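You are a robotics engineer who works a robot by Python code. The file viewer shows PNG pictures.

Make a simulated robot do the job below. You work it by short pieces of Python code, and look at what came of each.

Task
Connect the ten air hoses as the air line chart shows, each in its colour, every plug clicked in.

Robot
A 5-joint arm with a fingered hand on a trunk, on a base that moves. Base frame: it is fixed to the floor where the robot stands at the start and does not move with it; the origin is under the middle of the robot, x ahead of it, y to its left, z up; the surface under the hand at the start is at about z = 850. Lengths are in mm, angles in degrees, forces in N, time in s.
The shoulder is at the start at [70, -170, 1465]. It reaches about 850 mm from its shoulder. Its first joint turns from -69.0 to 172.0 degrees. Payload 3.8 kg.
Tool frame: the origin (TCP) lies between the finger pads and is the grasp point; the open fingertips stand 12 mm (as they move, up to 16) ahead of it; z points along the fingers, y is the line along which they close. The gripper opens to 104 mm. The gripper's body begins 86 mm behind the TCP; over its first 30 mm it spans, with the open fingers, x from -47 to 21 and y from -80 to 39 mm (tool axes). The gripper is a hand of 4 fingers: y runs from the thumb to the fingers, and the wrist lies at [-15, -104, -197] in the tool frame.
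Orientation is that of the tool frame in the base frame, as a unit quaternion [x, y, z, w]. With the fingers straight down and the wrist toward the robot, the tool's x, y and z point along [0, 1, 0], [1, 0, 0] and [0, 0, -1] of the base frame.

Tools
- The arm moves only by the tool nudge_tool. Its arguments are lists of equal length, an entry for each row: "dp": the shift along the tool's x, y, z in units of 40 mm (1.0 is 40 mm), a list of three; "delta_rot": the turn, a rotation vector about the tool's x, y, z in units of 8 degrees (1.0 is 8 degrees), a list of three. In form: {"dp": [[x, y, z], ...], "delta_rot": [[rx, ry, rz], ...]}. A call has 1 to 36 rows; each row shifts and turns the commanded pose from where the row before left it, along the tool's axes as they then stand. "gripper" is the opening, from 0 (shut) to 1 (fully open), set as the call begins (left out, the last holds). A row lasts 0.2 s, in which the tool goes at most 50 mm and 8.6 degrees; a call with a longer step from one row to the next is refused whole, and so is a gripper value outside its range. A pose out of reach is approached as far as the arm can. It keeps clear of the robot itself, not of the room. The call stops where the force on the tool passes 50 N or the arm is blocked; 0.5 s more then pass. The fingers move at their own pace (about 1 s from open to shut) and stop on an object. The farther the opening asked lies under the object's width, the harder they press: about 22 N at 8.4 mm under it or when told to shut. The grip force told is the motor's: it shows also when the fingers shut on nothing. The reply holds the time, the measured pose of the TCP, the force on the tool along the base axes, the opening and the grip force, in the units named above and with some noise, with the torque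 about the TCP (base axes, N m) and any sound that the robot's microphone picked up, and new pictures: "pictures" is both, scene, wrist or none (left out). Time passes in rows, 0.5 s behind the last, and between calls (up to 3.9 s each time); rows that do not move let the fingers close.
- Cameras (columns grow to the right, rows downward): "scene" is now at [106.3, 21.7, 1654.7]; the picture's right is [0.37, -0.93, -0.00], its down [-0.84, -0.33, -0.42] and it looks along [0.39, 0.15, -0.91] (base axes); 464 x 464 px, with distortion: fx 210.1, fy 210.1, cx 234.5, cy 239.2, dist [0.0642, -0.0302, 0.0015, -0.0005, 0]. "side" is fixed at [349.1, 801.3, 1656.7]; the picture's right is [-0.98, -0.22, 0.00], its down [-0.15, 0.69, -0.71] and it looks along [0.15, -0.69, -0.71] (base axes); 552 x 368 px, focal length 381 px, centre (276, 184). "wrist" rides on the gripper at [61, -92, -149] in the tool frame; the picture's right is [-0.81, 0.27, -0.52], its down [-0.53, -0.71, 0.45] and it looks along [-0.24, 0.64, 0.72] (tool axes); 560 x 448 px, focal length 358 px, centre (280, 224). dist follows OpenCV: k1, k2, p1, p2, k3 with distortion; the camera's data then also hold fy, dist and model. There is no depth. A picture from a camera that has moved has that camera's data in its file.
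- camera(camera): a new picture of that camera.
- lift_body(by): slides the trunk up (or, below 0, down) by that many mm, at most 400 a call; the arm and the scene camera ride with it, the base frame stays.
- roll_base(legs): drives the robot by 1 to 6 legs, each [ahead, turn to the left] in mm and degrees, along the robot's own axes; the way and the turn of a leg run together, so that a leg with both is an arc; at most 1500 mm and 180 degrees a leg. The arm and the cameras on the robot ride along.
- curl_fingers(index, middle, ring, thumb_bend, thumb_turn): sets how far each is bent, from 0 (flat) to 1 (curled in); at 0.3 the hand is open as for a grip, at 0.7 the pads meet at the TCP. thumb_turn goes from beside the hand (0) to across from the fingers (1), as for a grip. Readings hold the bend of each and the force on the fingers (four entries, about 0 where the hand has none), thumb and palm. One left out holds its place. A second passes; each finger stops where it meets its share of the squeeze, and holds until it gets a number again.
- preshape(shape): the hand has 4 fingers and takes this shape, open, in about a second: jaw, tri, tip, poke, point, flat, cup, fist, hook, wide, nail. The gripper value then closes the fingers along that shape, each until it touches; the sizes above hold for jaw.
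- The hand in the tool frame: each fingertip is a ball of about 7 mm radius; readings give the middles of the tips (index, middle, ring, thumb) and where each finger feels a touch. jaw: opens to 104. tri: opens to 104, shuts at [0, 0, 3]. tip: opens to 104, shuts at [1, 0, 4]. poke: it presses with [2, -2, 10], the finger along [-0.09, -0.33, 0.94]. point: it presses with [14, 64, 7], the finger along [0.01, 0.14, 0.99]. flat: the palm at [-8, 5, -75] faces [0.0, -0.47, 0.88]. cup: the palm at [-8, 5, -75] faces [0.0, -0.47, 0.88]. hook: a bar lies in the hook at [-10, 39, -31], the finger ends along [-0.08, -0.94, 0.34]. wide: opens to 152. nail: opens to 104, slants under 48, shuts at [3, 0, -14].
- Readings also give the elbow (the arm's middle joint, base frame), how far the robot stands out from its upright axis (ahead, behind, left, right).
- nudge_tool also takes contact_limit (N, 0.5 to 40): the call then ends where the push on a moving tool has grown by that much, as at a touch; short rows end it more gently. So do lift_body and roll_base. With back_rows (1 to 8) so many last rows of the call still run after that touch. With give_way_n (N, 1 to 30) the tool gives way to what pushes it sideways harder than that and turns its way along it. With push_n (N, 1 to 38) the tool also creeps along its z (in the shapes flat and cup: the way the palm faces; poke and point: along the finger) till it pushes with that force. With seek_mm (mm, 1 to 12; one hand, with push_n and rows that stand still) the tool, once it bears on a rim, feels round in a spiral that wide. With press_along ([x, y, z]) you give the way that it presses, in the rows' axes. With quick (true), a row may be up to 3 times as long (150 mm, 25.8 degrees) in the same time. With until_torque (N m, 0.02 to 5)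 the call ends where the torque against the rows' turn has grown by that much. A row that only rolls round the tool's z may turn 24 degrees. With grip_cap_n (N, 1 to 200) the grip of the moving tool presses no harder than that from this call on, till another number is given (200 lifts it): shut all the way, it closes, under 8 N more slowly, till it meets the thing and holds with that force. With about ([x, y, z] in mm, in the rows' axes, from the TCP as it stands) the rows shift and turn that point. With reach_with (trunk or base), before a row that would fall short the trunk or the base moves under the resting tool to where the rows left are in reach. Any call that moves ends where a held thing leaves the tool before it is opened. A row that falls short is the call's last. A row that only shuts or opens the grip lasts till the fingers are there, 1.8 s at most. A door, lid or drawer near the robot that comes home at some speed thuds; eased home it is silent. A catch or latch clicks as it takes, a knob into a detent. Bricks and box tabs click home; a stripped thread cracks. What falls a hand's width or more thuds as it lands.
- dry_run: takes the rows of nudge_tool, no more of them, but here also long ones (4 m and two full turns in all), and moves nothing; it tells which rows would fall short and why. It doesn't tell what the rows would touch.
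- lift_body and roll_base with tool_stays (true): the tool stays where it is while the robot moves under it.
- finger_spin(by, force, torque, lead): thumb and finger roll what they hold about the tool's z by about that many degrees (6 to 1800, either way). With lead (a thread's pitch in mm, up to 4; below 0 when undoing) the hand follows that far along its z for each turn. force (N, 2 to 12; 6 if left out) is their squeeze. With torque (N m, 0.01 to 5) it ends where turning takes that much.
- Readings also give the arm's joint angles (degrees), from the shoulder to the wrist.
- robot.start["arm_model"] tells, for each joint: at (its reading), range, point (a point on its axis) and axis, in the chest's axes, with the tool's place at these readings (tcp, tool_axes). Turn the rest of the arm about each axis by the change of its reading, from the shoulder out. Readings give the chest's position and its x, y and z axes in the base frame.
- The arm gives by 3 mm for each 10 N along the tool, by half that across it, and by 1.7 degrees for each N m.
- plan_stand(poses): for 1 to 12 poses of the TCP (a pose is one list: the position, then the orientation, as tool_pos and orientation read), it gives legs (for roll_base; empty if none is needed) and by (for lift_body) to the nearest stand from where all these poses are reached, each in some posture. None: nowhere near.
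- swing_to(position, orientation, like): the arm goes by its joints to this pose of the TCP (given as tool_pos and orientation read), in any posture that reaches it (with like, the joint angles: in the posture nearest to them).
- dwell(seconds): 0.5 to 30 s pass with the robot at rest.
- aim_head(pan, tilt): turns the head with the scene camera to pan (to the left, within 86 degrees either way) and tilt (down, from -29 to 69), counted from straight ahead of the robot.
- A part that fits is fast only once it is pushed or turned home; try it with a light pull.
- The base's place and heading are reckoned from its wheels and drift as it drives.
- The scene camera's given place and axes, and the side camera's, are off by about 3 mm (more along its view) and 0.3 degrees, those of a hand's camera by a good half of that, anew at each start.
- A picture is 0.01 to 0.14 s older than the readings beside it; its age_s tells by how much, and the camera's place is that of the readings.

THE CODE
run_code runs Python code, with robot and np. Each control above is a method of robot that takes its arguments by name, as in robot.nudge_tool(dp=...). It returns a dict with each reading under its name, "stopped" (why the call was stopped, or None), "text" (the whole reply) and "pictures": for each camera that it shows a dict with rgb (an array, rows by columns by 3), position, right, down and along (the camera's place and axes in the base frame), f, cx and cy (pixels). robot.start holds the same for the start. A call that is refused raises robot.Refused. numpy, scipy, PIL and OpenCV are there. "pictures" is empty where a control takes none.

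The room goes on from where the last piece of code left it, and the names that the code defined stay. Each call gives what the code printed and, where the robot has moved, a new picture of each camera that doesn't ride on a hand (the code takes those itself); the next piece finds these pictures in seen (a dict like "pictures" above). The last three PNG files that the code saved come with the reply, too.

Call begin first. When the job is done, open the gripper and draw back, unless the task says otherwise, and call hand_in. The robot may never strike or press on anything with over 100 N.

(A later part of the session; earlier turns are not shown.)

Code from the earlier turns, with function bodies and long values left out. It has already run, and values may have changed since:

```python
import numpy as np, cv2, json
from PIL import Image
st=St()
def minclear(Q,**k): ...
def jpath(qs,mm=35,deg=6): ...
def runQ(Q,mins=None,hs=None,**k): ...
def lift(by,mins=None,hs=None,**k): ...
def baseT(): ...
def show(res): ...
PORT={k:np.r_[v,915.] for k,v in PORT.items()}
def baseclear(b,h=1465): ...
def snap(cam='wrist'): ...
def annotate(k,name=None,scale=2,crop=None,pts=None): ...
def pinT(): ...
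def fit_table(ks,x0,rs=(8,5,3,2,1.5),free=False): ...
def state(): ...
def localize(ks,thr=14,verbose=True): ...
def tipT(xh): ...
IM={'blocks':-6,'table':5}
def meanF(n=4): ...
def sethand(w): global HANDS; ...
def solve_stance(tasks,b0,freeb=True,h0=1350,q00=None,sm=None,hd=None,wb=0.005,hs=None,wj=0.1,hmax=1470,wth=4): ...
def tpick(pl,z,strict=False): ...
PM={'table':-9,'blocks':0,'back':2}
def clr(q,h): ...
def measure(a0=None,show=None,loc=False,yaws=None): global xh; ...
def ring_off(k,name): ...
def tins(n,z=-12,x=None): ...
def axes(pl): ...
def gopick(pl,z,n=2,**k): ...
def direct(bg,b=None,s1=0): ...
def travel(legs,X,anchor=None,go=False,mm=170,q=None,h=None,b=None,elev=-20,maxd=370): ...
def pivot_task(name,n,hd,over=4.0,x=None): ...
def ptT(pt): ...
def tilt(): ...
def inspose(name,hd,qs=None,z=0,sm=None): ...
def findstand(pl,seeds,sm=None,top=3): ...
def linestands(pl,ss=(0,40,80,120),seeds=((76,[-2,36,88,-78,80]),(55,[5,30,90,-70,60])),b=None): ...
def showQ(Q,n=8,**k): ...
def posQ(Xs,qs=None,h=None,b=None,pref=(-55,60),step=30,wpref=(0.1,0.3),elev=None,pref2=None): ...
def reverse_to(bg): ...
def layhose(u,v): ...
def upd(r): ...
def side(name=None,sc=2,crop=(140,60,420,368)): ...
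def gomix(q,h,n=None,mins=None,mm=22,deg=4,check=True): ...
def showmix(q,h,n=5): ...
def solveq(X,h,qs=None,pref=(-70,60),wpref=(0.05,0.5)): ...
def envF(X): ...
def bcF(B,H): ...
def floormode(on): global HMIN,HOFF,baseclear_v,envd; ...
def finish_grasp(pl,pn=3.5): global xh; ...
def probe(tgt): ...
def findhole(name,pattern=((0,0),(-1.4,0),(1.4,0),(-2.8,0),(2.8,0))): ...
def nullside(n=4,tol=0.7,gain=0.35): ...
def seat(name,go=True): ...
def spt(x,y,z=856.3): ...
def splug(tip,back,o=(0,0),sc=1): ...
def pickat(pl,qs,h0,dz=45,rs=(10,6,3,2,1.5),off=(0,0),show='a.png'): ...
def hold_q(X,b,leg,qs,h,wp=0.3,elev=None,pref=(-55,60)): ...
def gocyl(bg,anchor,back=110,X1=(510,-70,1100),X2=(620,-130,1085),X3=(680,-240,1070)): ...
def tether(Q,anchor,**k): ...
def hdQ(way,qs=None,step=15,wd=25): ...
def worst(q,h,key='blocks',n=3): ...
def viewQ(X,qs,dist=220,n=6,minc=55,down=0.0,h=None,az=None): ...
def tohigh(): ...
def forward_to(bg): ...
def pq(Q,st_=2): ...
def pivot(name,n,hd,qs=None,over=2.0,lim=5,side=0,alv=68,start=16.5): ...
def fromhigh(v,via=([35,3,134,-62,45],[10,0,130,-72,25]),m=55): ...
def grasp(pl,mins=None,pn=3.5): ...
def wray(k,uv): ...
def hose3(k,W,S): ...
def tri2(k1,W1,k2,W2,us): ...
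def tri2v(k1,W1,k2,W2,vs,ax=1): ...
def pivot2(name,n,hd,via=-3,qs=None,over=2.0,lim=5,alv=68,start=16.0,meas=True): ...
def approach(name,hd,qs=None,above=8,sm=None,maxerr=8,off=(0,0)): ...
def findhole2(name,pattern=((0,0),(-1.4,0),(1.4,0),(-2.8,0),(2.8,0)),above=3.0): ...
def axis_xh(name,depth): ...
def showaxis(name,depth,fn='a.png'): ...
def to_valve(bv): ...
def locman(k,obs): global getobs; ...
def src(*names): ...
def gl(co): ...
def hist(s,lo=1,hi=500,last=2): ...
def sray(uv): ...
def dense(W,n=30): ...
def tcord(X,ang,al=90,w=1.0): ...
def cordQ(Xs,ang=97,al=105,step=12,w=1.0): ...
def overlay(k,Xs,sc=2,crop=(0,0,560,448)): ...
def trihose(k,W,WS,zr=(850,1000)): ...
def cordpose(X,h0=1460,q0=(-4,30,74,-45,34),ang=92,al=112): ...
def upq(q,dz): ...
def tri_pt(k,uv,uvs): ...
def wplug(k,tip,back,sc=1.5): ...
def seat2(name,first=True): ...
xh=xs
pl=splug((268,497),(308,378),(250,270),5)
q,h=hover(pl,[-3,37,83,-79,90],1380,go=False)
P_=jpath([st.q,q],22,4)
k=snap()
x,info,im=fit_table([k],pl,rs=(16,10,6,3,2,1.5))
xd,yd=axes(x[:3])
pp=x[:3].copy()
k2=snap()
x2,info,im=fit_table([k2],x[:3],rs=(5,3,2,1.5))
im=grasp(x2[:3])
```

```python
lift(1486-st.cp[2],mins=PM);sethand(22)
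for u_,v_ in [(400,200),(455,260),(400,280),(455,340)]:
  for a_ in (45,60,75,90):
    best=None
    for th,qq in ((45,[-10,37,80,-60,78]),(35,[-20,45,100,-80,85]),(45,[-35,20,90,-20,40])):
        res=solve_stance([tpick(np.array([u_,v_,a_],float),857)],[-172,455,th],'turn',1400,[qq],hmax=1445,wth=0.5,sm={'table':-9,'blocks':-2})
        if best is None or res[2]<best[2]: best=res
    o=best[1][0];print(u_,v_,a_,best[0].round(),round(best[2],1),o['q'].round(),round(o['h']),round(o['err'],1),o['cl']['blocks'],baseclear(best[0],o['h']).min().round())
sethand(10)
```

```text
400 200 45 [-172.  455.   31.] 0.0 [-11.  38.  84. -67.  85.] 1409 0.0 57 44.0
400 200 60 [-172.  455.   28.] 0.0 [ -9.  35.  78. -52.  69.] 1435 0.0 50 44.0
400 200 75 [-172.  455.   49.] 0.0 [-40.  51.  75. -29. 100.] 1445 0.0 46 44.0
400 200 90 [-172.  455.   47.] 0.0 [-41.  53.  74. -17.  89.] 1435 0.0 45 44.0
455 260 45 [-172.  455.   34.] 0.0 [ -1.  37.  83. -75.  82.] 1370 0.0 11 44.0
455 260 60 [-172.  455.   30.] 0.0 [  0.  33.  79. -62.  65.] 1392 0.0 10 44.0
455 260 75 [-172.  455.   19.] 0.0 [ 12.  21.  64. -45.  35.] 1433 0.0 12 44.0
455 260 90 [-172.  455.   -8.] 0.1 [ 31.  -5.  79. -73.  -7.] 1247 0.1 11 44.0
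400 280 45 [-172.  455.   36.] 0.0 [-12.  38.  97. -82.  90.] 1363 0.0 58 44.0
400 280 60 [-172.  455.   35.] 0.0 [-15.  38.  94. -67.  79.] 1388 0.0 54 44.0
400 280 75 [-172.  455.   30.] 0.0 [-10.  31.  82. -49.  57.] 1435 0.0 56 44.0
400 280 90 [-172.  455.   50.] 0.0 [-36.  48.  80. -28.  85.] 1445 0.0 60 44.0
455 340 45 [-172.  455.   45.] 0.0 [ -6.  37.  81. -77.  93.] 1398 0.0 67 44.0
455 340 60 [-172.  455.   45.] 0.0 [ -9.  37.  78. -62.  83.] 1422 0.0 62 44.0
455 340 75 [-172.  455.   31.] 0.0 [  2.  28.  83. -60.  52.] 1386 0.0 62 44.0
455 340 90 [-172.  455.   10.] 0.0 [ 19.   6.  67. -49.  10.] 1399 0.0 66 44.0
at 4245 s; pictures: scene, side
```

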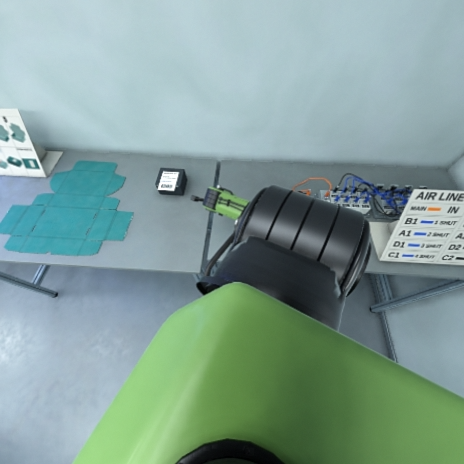

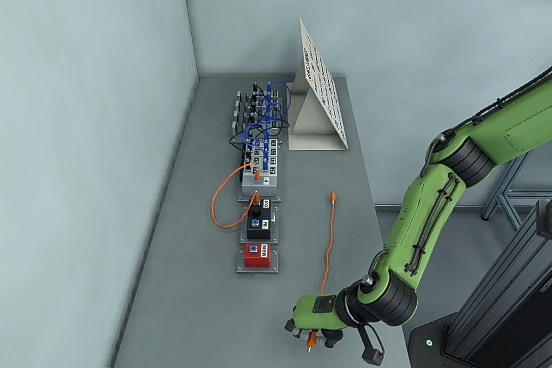

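```python
Q=posQ([(440,440,1050),(440,490,1190)],pref=(-70,50));pq(Q,2)
c=minclear(Q);print(c)
if min(c.values())>60:
    runQ(jpath(list(Q),18,4),contact_limit=3);print(st.r['stopped'])
robot.dwell(seconds=1);meanF(3);state();side('a.png',3,(230,150,430,368));k,im=measure(a0=[80,92,102],yaws=[-5,2],show='b.png')
```

```text
[ -4.  36.  79. -72.  89.] [443. 410. 938.] -17 [79, 449, 358, 881, 166]
[ -8.  41.  92. -74.  79.] [441. 425. 994.] -7 [135, 426, 359, 856, 178]
[-12.  47. 103. -74.  69.] [ 440.  440. 1050.] 4 [190, 406, 365, 834, 187]
[-14.  54. 111. -73.  58.] [ 440.  460. 1106.] 13 [245, 396, 374, 824, 209]
[-14.  60. 118. -73.  50.] [ 440.  480. 1162.] 20 [300, 397, 380, 821, 245]
[-14.  64. 120. -73.  50.] [ 440.  490. 1190.] 23 [327, 402, 382, 822, 267]
{'table': 79, 'chart': 396, 'back': 358, 'right': 821, 'blocks': 166}
None
  pin [ 439.44  490.62 1190.45] F [0.7, -0.6, -0.4] [-0.14, 0.15, -0.39] w 7.8 ff 10.9 [8.2, 0.1, 0.0, 0.0, 8.3, 0.0] tips [[4.1, 10.1, -14.1], [4.1, -13.5, -15.2]] touch [[4.1, 4.8, -15.1], None, None, [2.4, -8.0, -13.2]] h 1483.6
  xh [  5.23  -1.04 -11.57   2.42  91.1   41.67] inl 0.92 145 [-0.   -0.23] tip [ 30.2    0.01 -12.05]
at 4260 s; pictures: scene, side, a.png, b.png
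```

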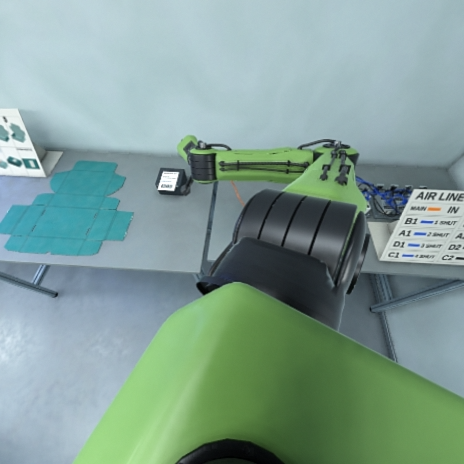

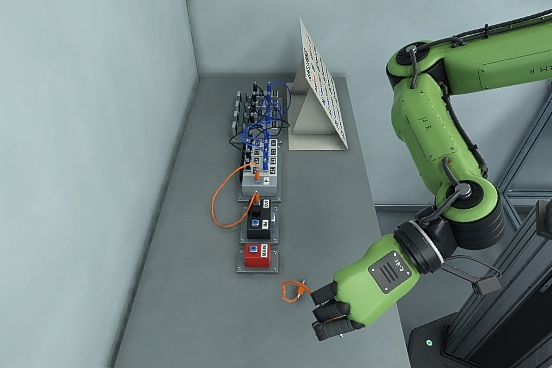

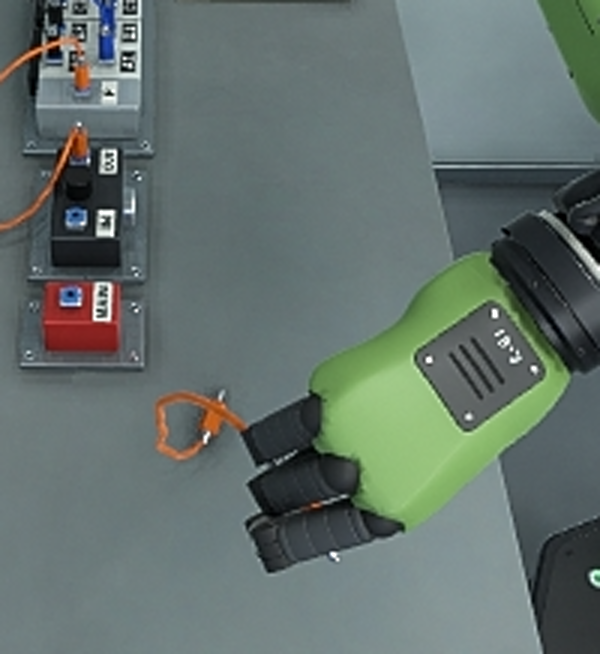

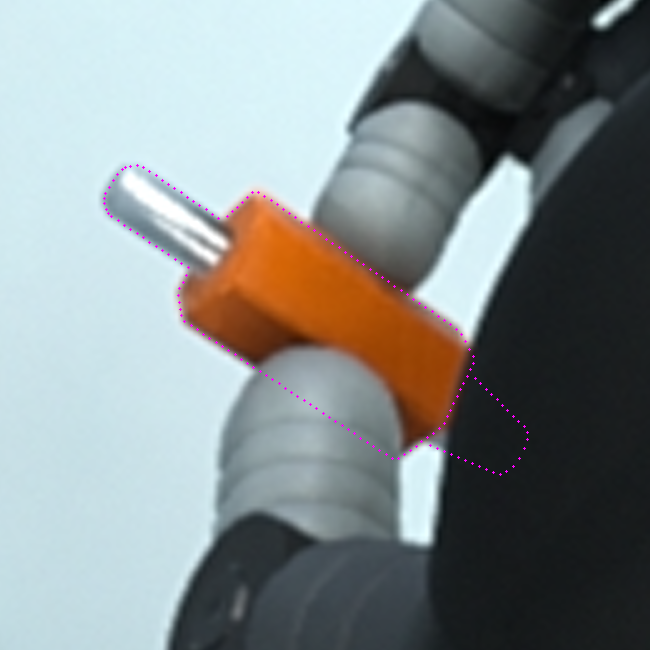

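```python
print(splug((224,392),(203,447),(230,150),3))
Q=posQ([(445,550,1190)],pref=(-68,45));c=minclear(Q);print(c,Q[-1].round())
if min(c.values())>60: runQ(jpath(list(Q),15,4),contact_limit=3);print(st.r['stopped'])
im1=side(None,3,(230,180,430,368))
Q=posQ([(410,470,1180)],pref=(-72,50));c=minclear(Q);print(c,Q[-1].round())
if min(c.values())>60: runQ(jpath(list(Q),15,4),contact_limit=3);print(st.r['stopped'])
im2=side(None,3,(230,180,430,368));Image.fromarray(np.hstack([im1,im2])).save('a.png');state()
travel([[0,-19.]],(390,380,1150))
```

```text
[ 452.82  265.95 -110.53]
{'table': 324, 'chart': 402, 'back': 374, 'right': 821, 'blocks': 248} [ -4.  53. 114. -65.  45.]
None
{'table': 318, 'chart': 397, 'back': 374, 'right': 810, 'blocks': 247} [-19.  65. 126. -78.  50.]
None
  pin [ 408.8   470.18 1181.71] F [0.2, -0.4, 0.6] None w 7.5 ff 9.7 [8.3, 0.0, 0.0, 0.0, 8.3, 0.0] tips [[2.7, 10.0, -13.3], [2.1, -13.2, -15.1]] touch [[2.6, 5.5, -13.3], None, None, [2.3, -8.0, -13.5]] h 1483.6
[  0. -10.] [-43.  88. 130. -71.  59.] [ 382.  430. 1148.] [ 399.  333. 1148.] clr 263 tether 0 base 117
[  0. -10.] [-27.  66. 126. -52.  60.] [ 380.  427. 1150.] [ 397.  332. 1150.] clr 277 tether 0 base 117
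at 4268 s; pictures: scene, side, a.png
```

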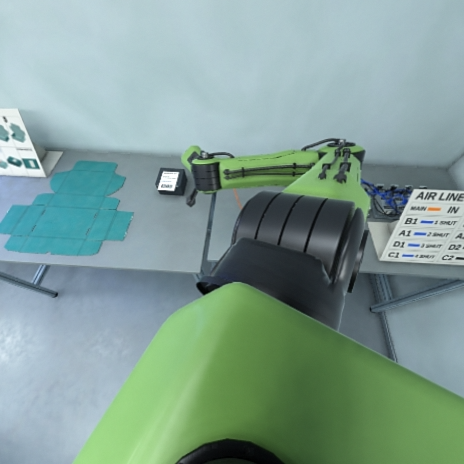

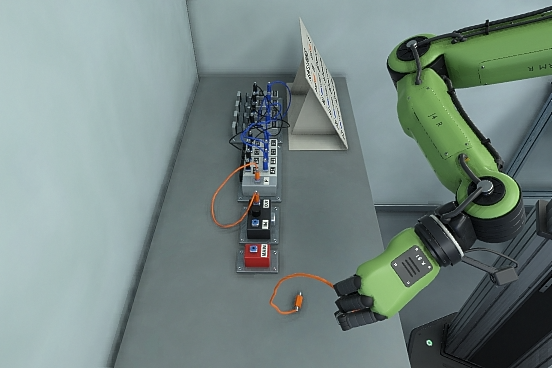

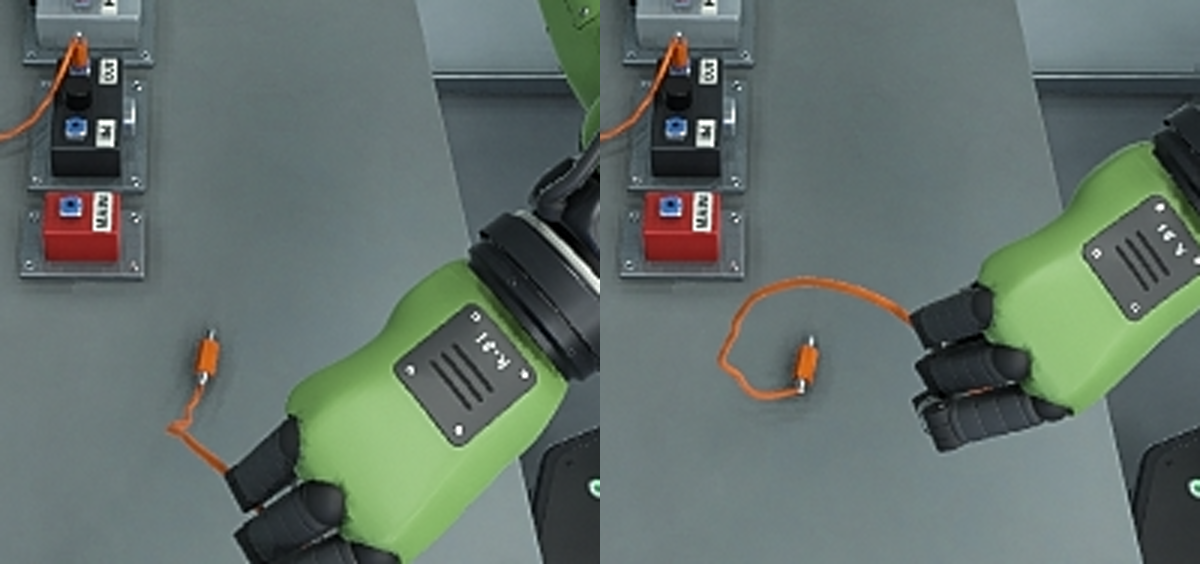

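```python
travel([[0,-19.]],(365,380,1150),go=True);im1=side(None,2.5,(230,150,430,368))
Q=posQ([(345,250,1120),(340,130,1108)],pref=(-70,55));c=minclear(Q);print(c,Q[-1].round())
if min(c.values())>60: runQ(jpath(list(Q),18,4),contact_limit=2.5);print(st.r['stopped'])
im2=side(None,2.5,(230,150,430,368));Image.fromarray(np.hstack([im1,im2])).save('a.png');state()
```

```text
base [-182.54  279.66   47.17] {'pin': [368.4, 337.4, 1149.2], 'elev': -40, 'azim': 126, 'hd': 37} [8.1, 8.2] 7.5
{'table': 248, 'chart': 347, 'back': 445, 'right': 636, 'blocks': 251} [-45.  72. 130. -91.  55.]
None
  pin [ 340.49  128.3  1106.75] F [-0.4, -0.7, -0.1] None w 8.2 ff 10.1 [8.4, 0.0, 0.0, 0.0, 8.4, 0.1] tips [[2.7, 10.0, -13.3], [3.1, -14.0, -15.1]] touch [[3.6, 5.7, -14.7], None, None, [2.2, -8.6, -14.0]] h 1484.9
at 4287 s; pictures: scene, side, a.png
```

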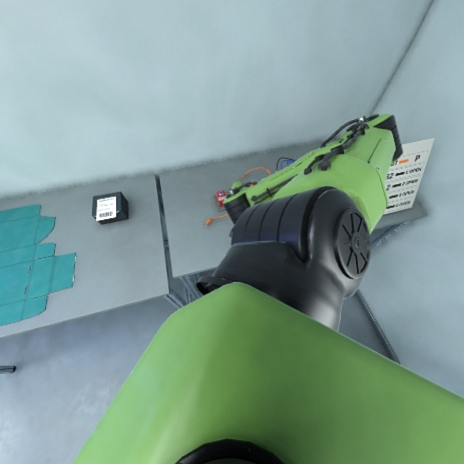

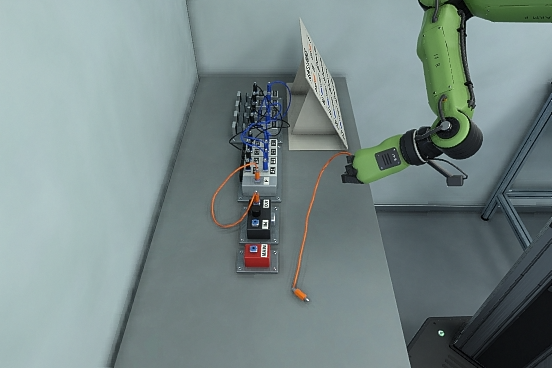

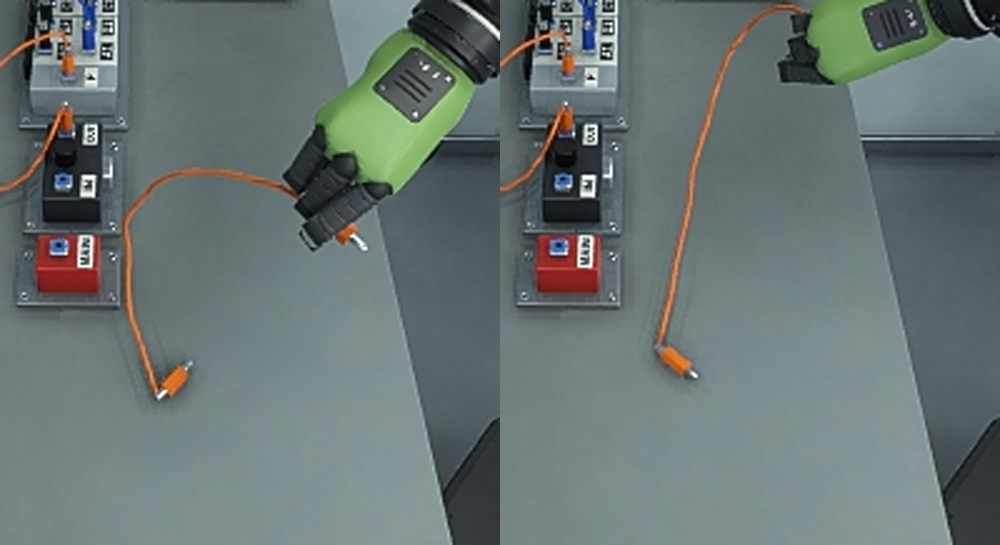

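```python
ims=[]
for X,pr in [((275,105,1105),(-98,50)),((245,75,1105),(-104,45))]:
    Q=posQ([X],pref=pr);c=minclear(Q);print(c,Q[-1].round())
    if min(c.values())>60: runQ(jpath(list(Q),15,4),contact_limit=2.5);print(st.r['stopped'],pinT())
    ims.append(side(None,4,(240,180,380,330)))
Image.fromarray(np.hstack(ims)).save('a.png');state()
```

```text
{'table': 242, 'chart': 352, 'back': 469, 'right': 622, 'blocks': 250} [ -50.   67.  137. -100.   47.]
None [ 276.89  105.77 1103.22]
{'table': 234, 'chart': 337, 'back': 527, 'right': 614, 'blocks': 278} [ -53.   64.  138. -105.   40.]
None [ 245.44   75.09 1104.95]
  pin [ 245.44   75.09 1104.95] F [-1.0, -0.9, 0.0] None w 8.2 ff 10.3 [8.4, 0.1, 0.0, 0.1, 8.4, 0.0] tips [[2.7, 10.0, -13.3], [3.1, -14.0, -15.1]] touch [[1.6, 4.1, -14.4], None, None, [2.7, -7.8, -14.2]] h 1484.9
at 4293 s; pictures: scene, side, a.png
```

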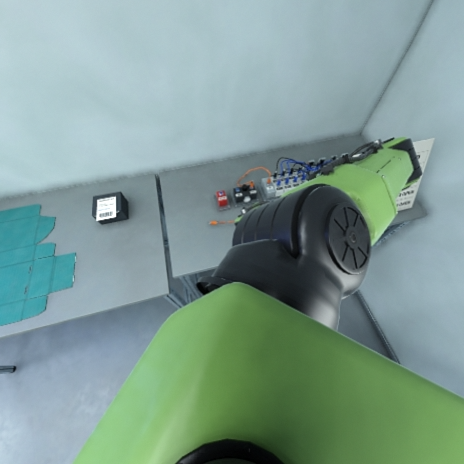

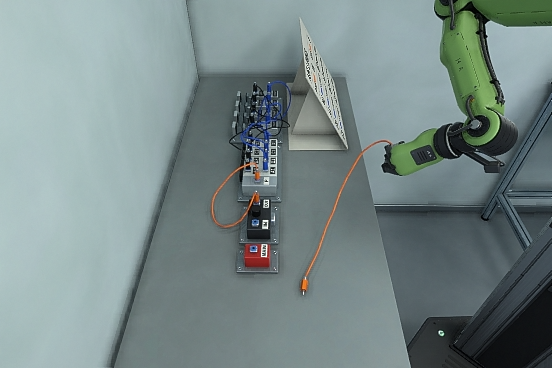

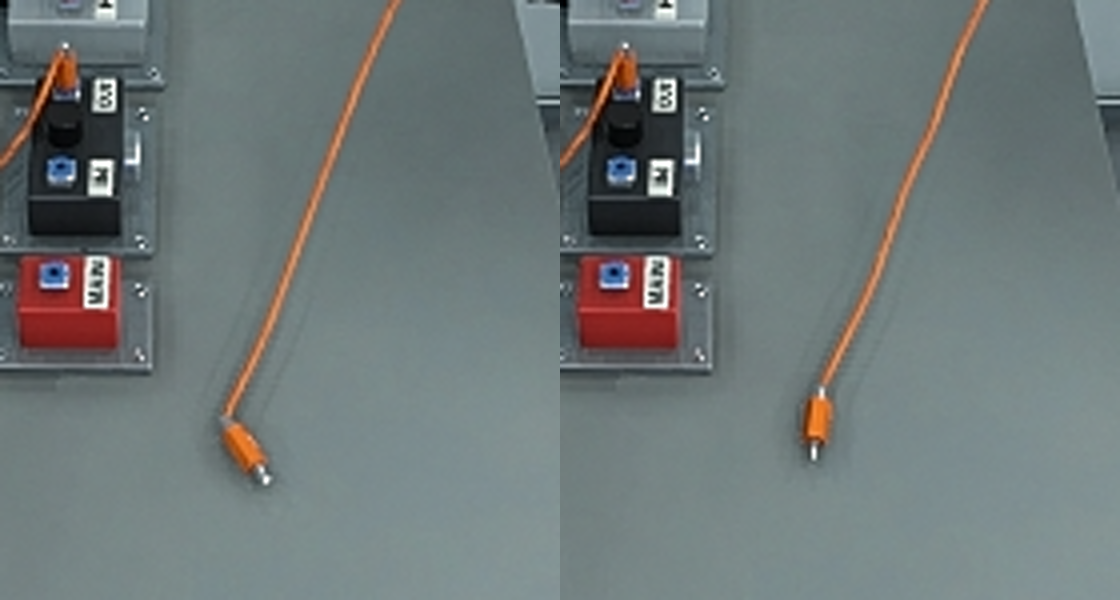

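```python
Q=posQ([(226,58,1105)],pref=(-106,42));c=minclear(Q);print(c,Q[-1].round())
if min(c.values())>60: runQ(jpath(list(Q),15,4),contact_limit=2.5);print(st.r['stopped'],pinT())
side('a.png',4,(240,180,380,330))
k,im=measure(a0=[80,92,102],yaws=[-5,2],show='b.png')
legs=direct([-168,460,46.4]);print(legs)
travel(legs,(350,140,1100))
```

```text
{'table': 230, 'chart': 327, 'back': 555, 'right': 609, 'blocks': 293} [ -53.   61.  138. -108.   36.]
None [ 226.82   57.27 1103.09]
  xh [  3.68  -0.83 -10.14  14.9   69.77  62.55] inl 0.68 156 [0.01 0.12] tip [26.35  5.6  -1.79]
[[0.0, 38.18959139180839], [180.91762584955978, 0.0], [0.0, -38.95967894069699]]
[ 0. 13.] [-50.  72. 127. -95.  57.] [ 335.   84. 1096.] [ 365.  203. 1096.] clr 229 tether 0 base 111
[ 0. 13.] [ -58.   68.  121. -104.   53.] [ 337.   85. 1091.] [ 367.  205. 1091.] clr 215 tether 0 base 111
[ 0. 13.] [ -64.   59.  112. -108.   49.] [ 340.   84. 1085.] [ 370.  204. 1085.] clr 201 tether 0 base 111
[90.  0.] [ -64.   49.   98. -108.   44.] [ 361.   92. 1079.] [ 369.  182. 1079.] clr 173 tether 0 base 67
[90.  0.] [ -63.   43.   81. -108.   50.] [ 357.   88. 1088.] [ 364.  178. 1088.] clr 143 tether 0 base 39
[  0. -13.] [ -58.   45.   75. -108.   50.] [ 394.  194. 1090.] [ 320.   74. 1090.] clr 134 tether 0 base 39
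[  0. -13.] [ -60.   57.   94. -107.   52.] [ 392.  198. 1090.] [ 319.   79. 1090.] clr 172 tether 0 base 39
[  0. -13.] [ -56.   66.  107. -103.   53.] [ 390.  201. 1092.] [ 318.   83. 1092.] clr 196 tether 0 base 39
at 4295 s; pictures: scene, side, a.png, b.png
```

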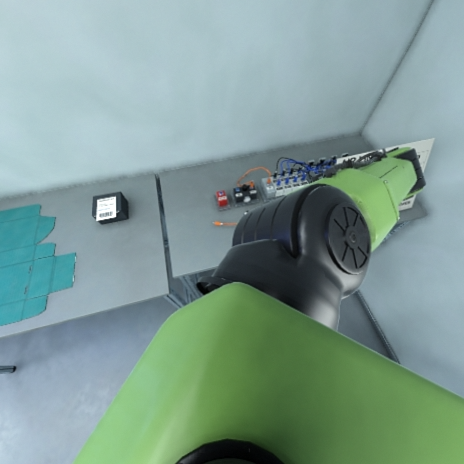

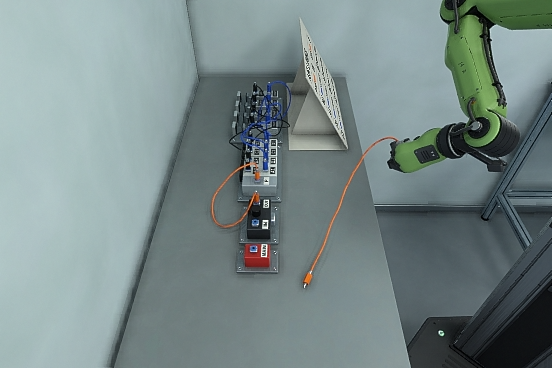

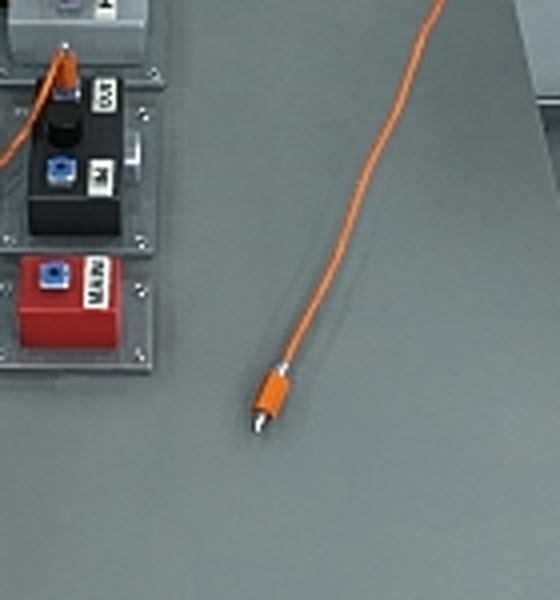

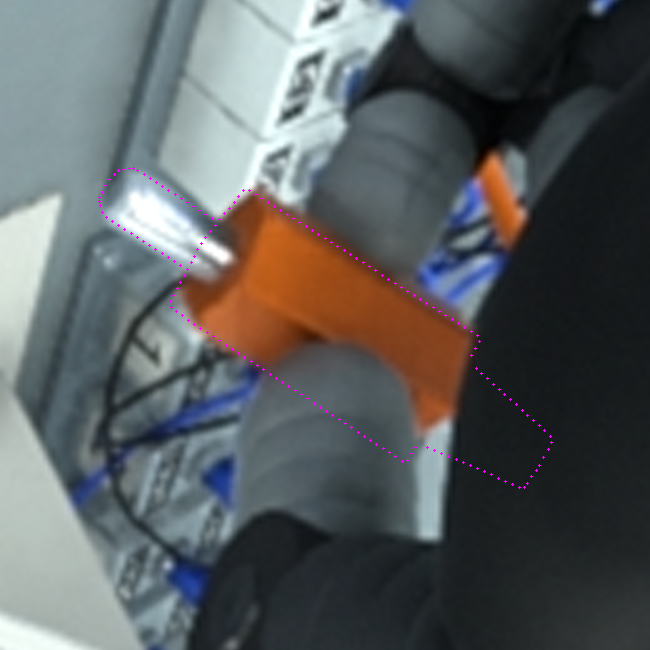

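```python
xh=np.array([5.2,-1.1,-11.6,-1,98.,42.])
plf=splug((258,431),(284,364),(240,180),4);print(plf)
legs=direct([-172,458,46.4]);print(legs)
travel(legs,(350,125,1125),go=True)
side('a.png',4,(220,140,380,330));state()
```

```text
[435.61 236.37  68.96]
[[0.0, 39.41650734305938], [178.6415362253029, 0.0], [0.0, -40.186594891947976]]
  base [-173.72  455.46   46.67] {'pin': [312.1, 58.9, 1114.0], 'elev': -62, 'azim': -124, 'hd': -64} [7.3, 7.2] 7.9
  pin [ 312.08   58.89 1114.02] F [0.2, 0.0, 0.2] None w 7.9 ff 9.9 [7.3, 0.0, 0.0, 0.0, 7.2, 0.1] tips [[4.4, 10.1, -13.5], [3.2, -13.2, -15.2]] touch [[2.9, 5.1, -14.0], None, None, [2.7, -8.2, -14.0]] h 1484.9
at 4326 s; pictures: scene, side, a.png
```

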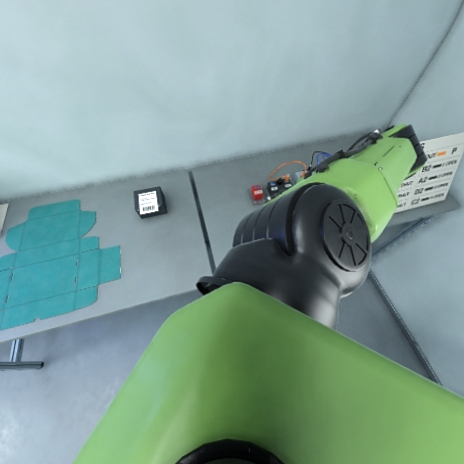

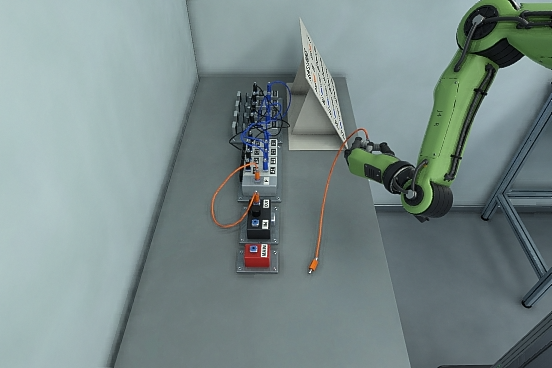

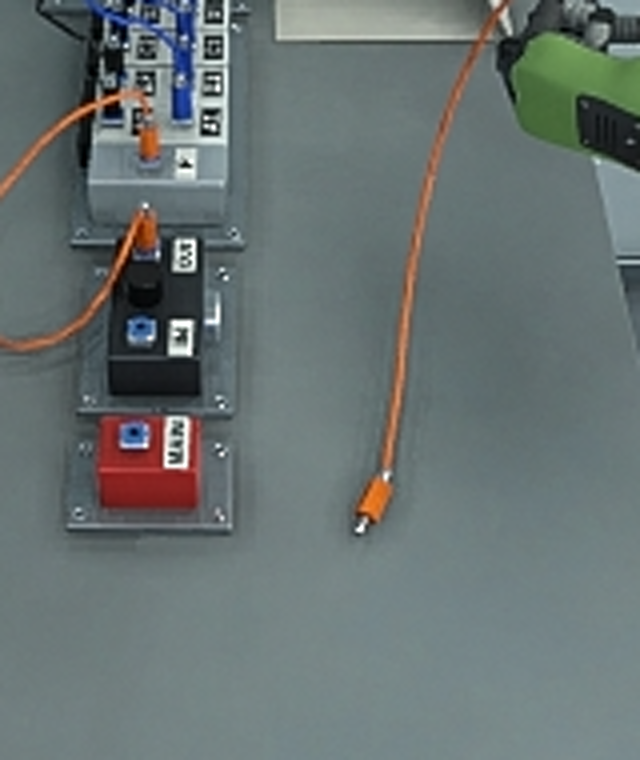

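```python
plf=splug((359,533),(390,472),(220,140),4);print(plf)
res=solve_stance([pivot_task('MAIN',(0,1),-44)],baseT(),False,1240,[[-24,75,89,-82,36]],hd=[-44],sm={'blocks':8,'chart':42});show(res);o=res[1][0]
res2=solve_stance([tins('IN')],baseT(),False,1240,[[-30,75,80,-72,46]],hd=[-44],sm={'blocks':8,'chart':42});show(res2)
showmix(o['q'],o['h']+70,7)
```

```text
[419.46 198.14  64.01]
base [-173.72  455.46   46.67] cost 0.0 [ 45.45 855.46 361.38 802.36 385.  ]
    q [-21.  74.  88. -83.  33.] h 1220 err 0.0 hd -44 [56, 379, 237, 846, 14]
base [-173.72  455.46   46.67] cost 1.6 [ 45.45 855.46 361.38 802.36 385.  ]
    q [-31.  76.  79. -71.  48.] h 1254 err 1.3 hd -44 [51, 349, 237, 835, 7]
[ -57.   68.  105. -107.   51.] 1485 [ 312.   59. 1114.] -64 [212, 298, 477, 786, 245]
[ -52.   69.  102. -104.   49.] 1457 [ 349.   77. 1084.] -62 [190, 306, 443, 798, 202]
[ -47.   70.  100. -100.   46.] 1429 [ 387.   95. 1059.] -59 [171, 322, 408, 806, 164]
[-42.  71.  98. -97.  43.] 1401 [ 424.  113. 1039.] -56 [155, 342, 374, 814, 132]
[-36.  71.  95. -93.  41.] 1374 [ 460.  131. 1023.] -53 [143, 362, 339, 822, 113]
[-31.  72.  93. -90.  38.] 1346 [ 495.  147. 1012.] -50 [135, 384, 305, 830, 94]
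[-26.  73.  91. -86.  36.] 1318 [ 529.  162. 1005.] -47 [129, 398, 272, 837, 88]
[-21.  74.  88. -83.  33.] 1290 [ 561.  174. 1002.] -44 [126, 394, 241, 844, 84]
at 4326 s; pictures: none, as the robot has not moved
```

```python
gomix(o['q'],o['h']+70,n=7);meanF(3);k,im=measure(a0=[85,95,105],yaws=[-5,2],show='c.png');localize([k]);print(baseT())
side('a.png',4,(200,140,380,330));annotate(k,'b.png',1.5);state()
```

```text
xh [  5.42  -0.85 -13.05   2.04  91.34  39.34] inl 0.89 146 [ 0.   -0.27] tip [ 30.39   0.04 -13.63]
localize n 2 shift [-0.32  1.04  0.07 -0.51] rms 0.1 dz -0.84
[-174.42  455.59   46.74]
  pin [ 558.94  177.43 1000.71] F [0.6, -0.8, -1.1] [0.02, 0.16, -0.4] w 7.8 ff 10.3 [7.7, 0.1, 0.0, 0.0, 7.5, 0.0] tips [[4.0, 9.5, -13.3], [2.7, -13.2, -14.7]] touch [[3.0, 5.5, -13.8], None, None, [3.0, -7.0, -13.7]] h 1290.5
at 4341 s; pictures: scene, side, c.png, a.png, b.png
```

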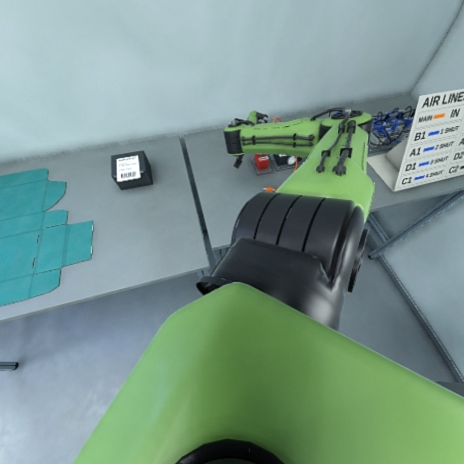

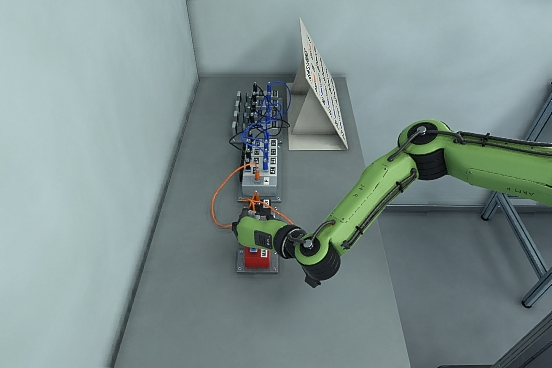

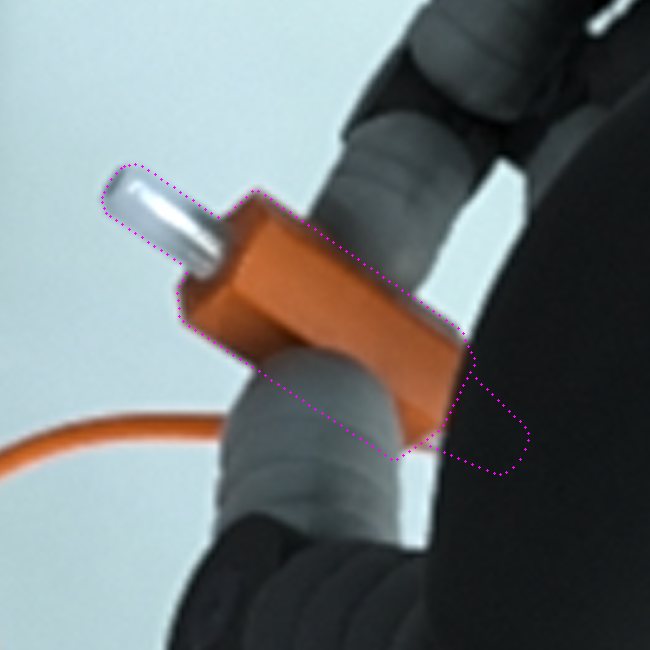

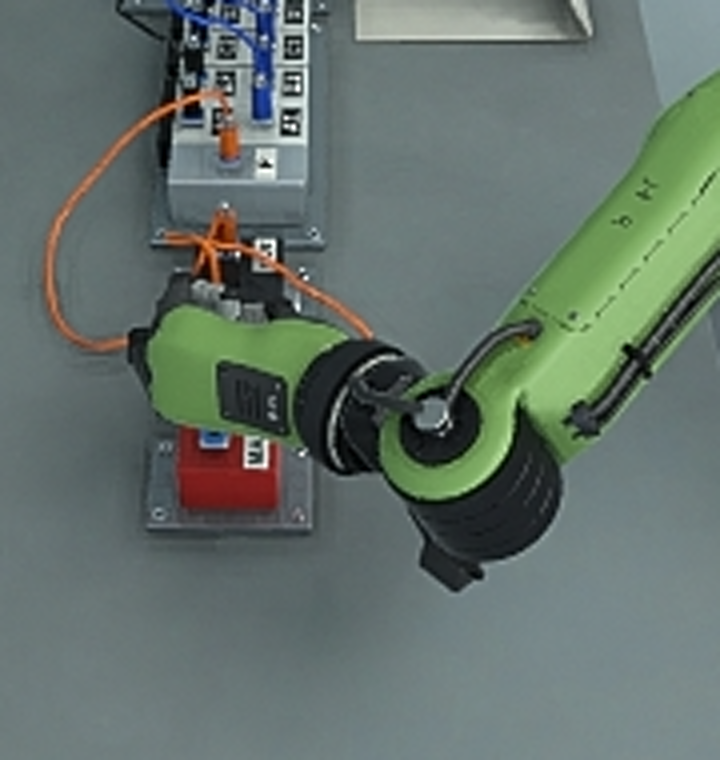

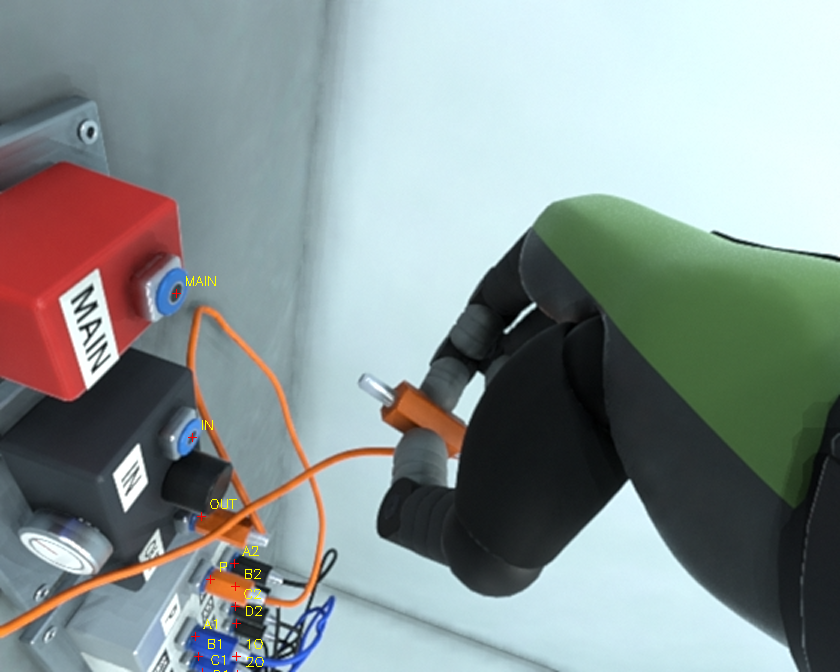

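```python
pivot('MAIN',(0,1),-44,over=3.5)
k=snap();annotate(k,'b.png',1.5);side('c.png',4,(200,140,380,330))
```

```text
pivot [-20.  73.  87. -82.  33.] 1227 0.0 -44 L [-0.12  0.99  0.  ] {'table': 59, 'chart': 381, 'back': 237, 'right': 847, 'blocks': 14}
  xh [  5.31  -0.93 -13.32   0.08  89.37  33.34] inl 0.86 145 [-0.01 -0.3 ] tip [ 30.3   -0.9  -13.05]
localize: too few 0
  tip [ -1.08 -16.32  -5.08]
  F [ 0.36 -1.76  0.52] short 1.5926749680724868
  xh [  5.7   -1.14 -13.3   -3.97  73.06  35.91] inl 0.92 159 [-0.   -0.24] tip [29.56 -2.87 -6.03]
  pin [566.02 174.22 951.55] F [0.5, -0.2, 0.0] [-0.2, 0.38, 0.41] w 8.5 ff 9.3 [8.1, 0.0, 0.0, 0.0, 7.8, 0.1] tips [[4.4, 9.4, -15.3], [2.9, -13.1, -16.1]] touch [[6.0, 5.4, -14.7], None, None, [4.4, -6.5, -14.6]] h 1245.7
at 4354 s; pictures: scene, side, a.png, b.png, c.png
```

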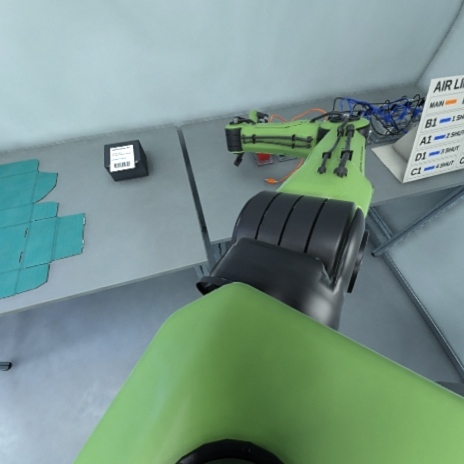

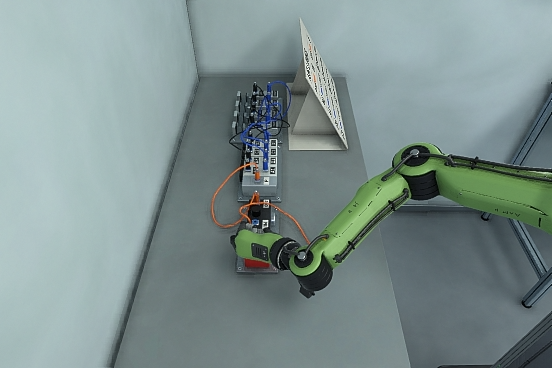

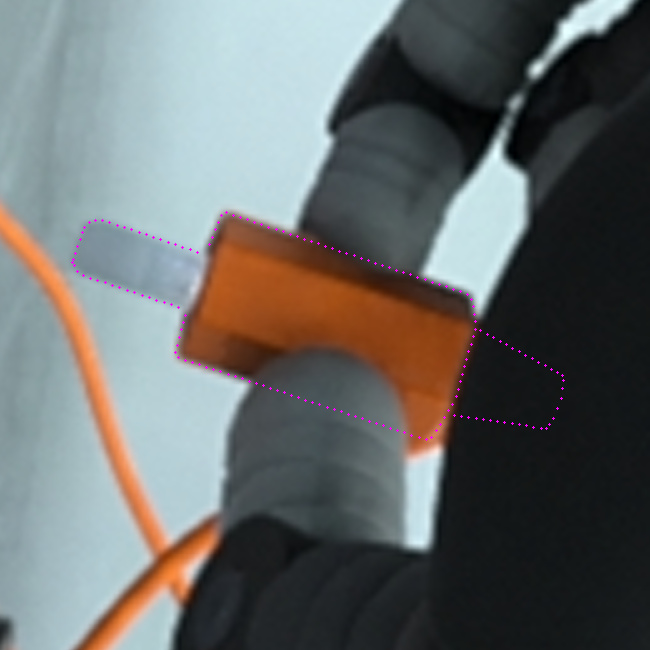

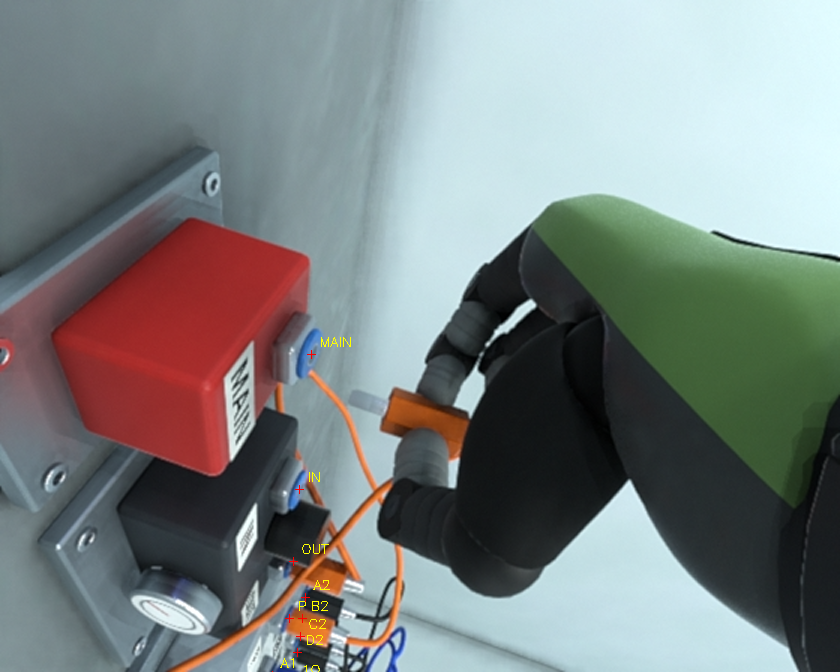

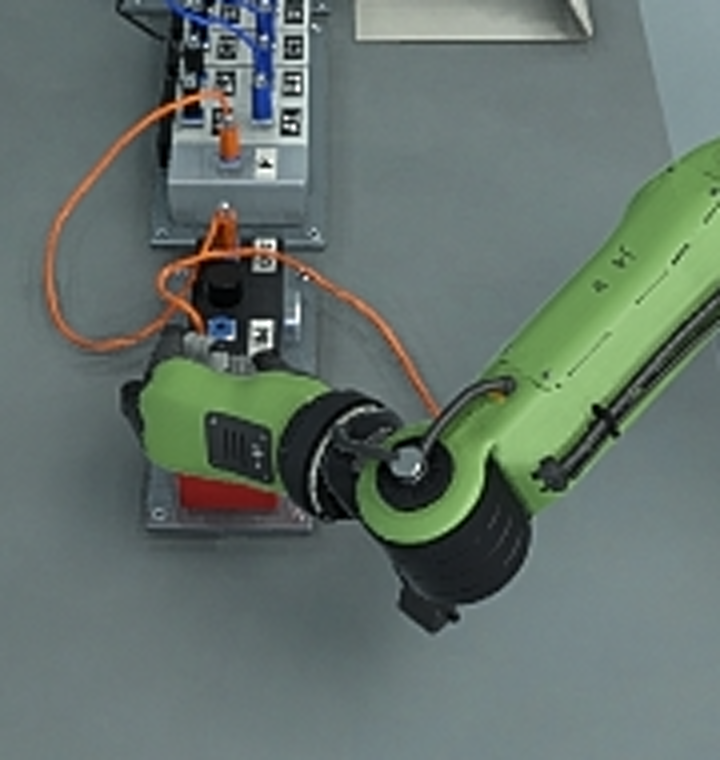

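```python
lift(25,mins=IM)
o=inspose('IN',-45);print(worst(o['q'],o['h']-15),clr(o['q'],o['h']-15))
approach('IN',-45,above=14);k,im=measure(show='a.png');print(ring_off(k,'IN'));annotate(k,'b.png',1.5);side('c.png',4,(200,140,380,330));state();print(tipT(xh)-PORT['IN'],tilt())
```

```text
inspose [-35.  80.  81. -76.  49.] 1235 0.0 -45 {'table': 44, 'chart': 350, 'back': 237, 'right': 836, 'blocks': 13}
[(0, 5.0, [573.0, 106.0, 923.0], 7.5), (4, 5.6, [549.0, 105.0, 922.0], 8.5), (1, 11.2, [585.0, 114.0, 925.0], 8.0)] {'table': 29, 'chart': 345, 'back': 242, 'right': 834, 'blocks': 5}
inspose [-35.  80.  81. -76.  49.] 1235 0.0 -45 {'table': 44, 'chart': 350, 'back': 237, 'right': 836, 'blocks': 13}
  xh [  6.05  -1.04 -13.23  -0.04  73.99  38.18] inl 0.88 164 [-0.02 -0.08] tip [30.08 -1.06 -6.34]
  rings 3 [-0.69  0.14  0.  ]
[-0.69  0.14  0.  ]
  pin [564.63 107.4  950.99] F [0.2, 0.1, 0.6] [0.32, -0.43, -0.22] w 8.0 ff 10.0 [7.8, 0.1, 0.0, 0.1, 7.8, 0.0] tips [[3.8, 8.4, -14.7], [4.3, -13.0, -14.9]] touch [[4.1, 5.4, -14.0], None, None, [4.4, -6.5, -15.1]] h 1252.1
[ 0.77  1.26 13.02] 4.308708456035202
at 4358 s; pictures: scene, side, a.png, b.png, c.png
```

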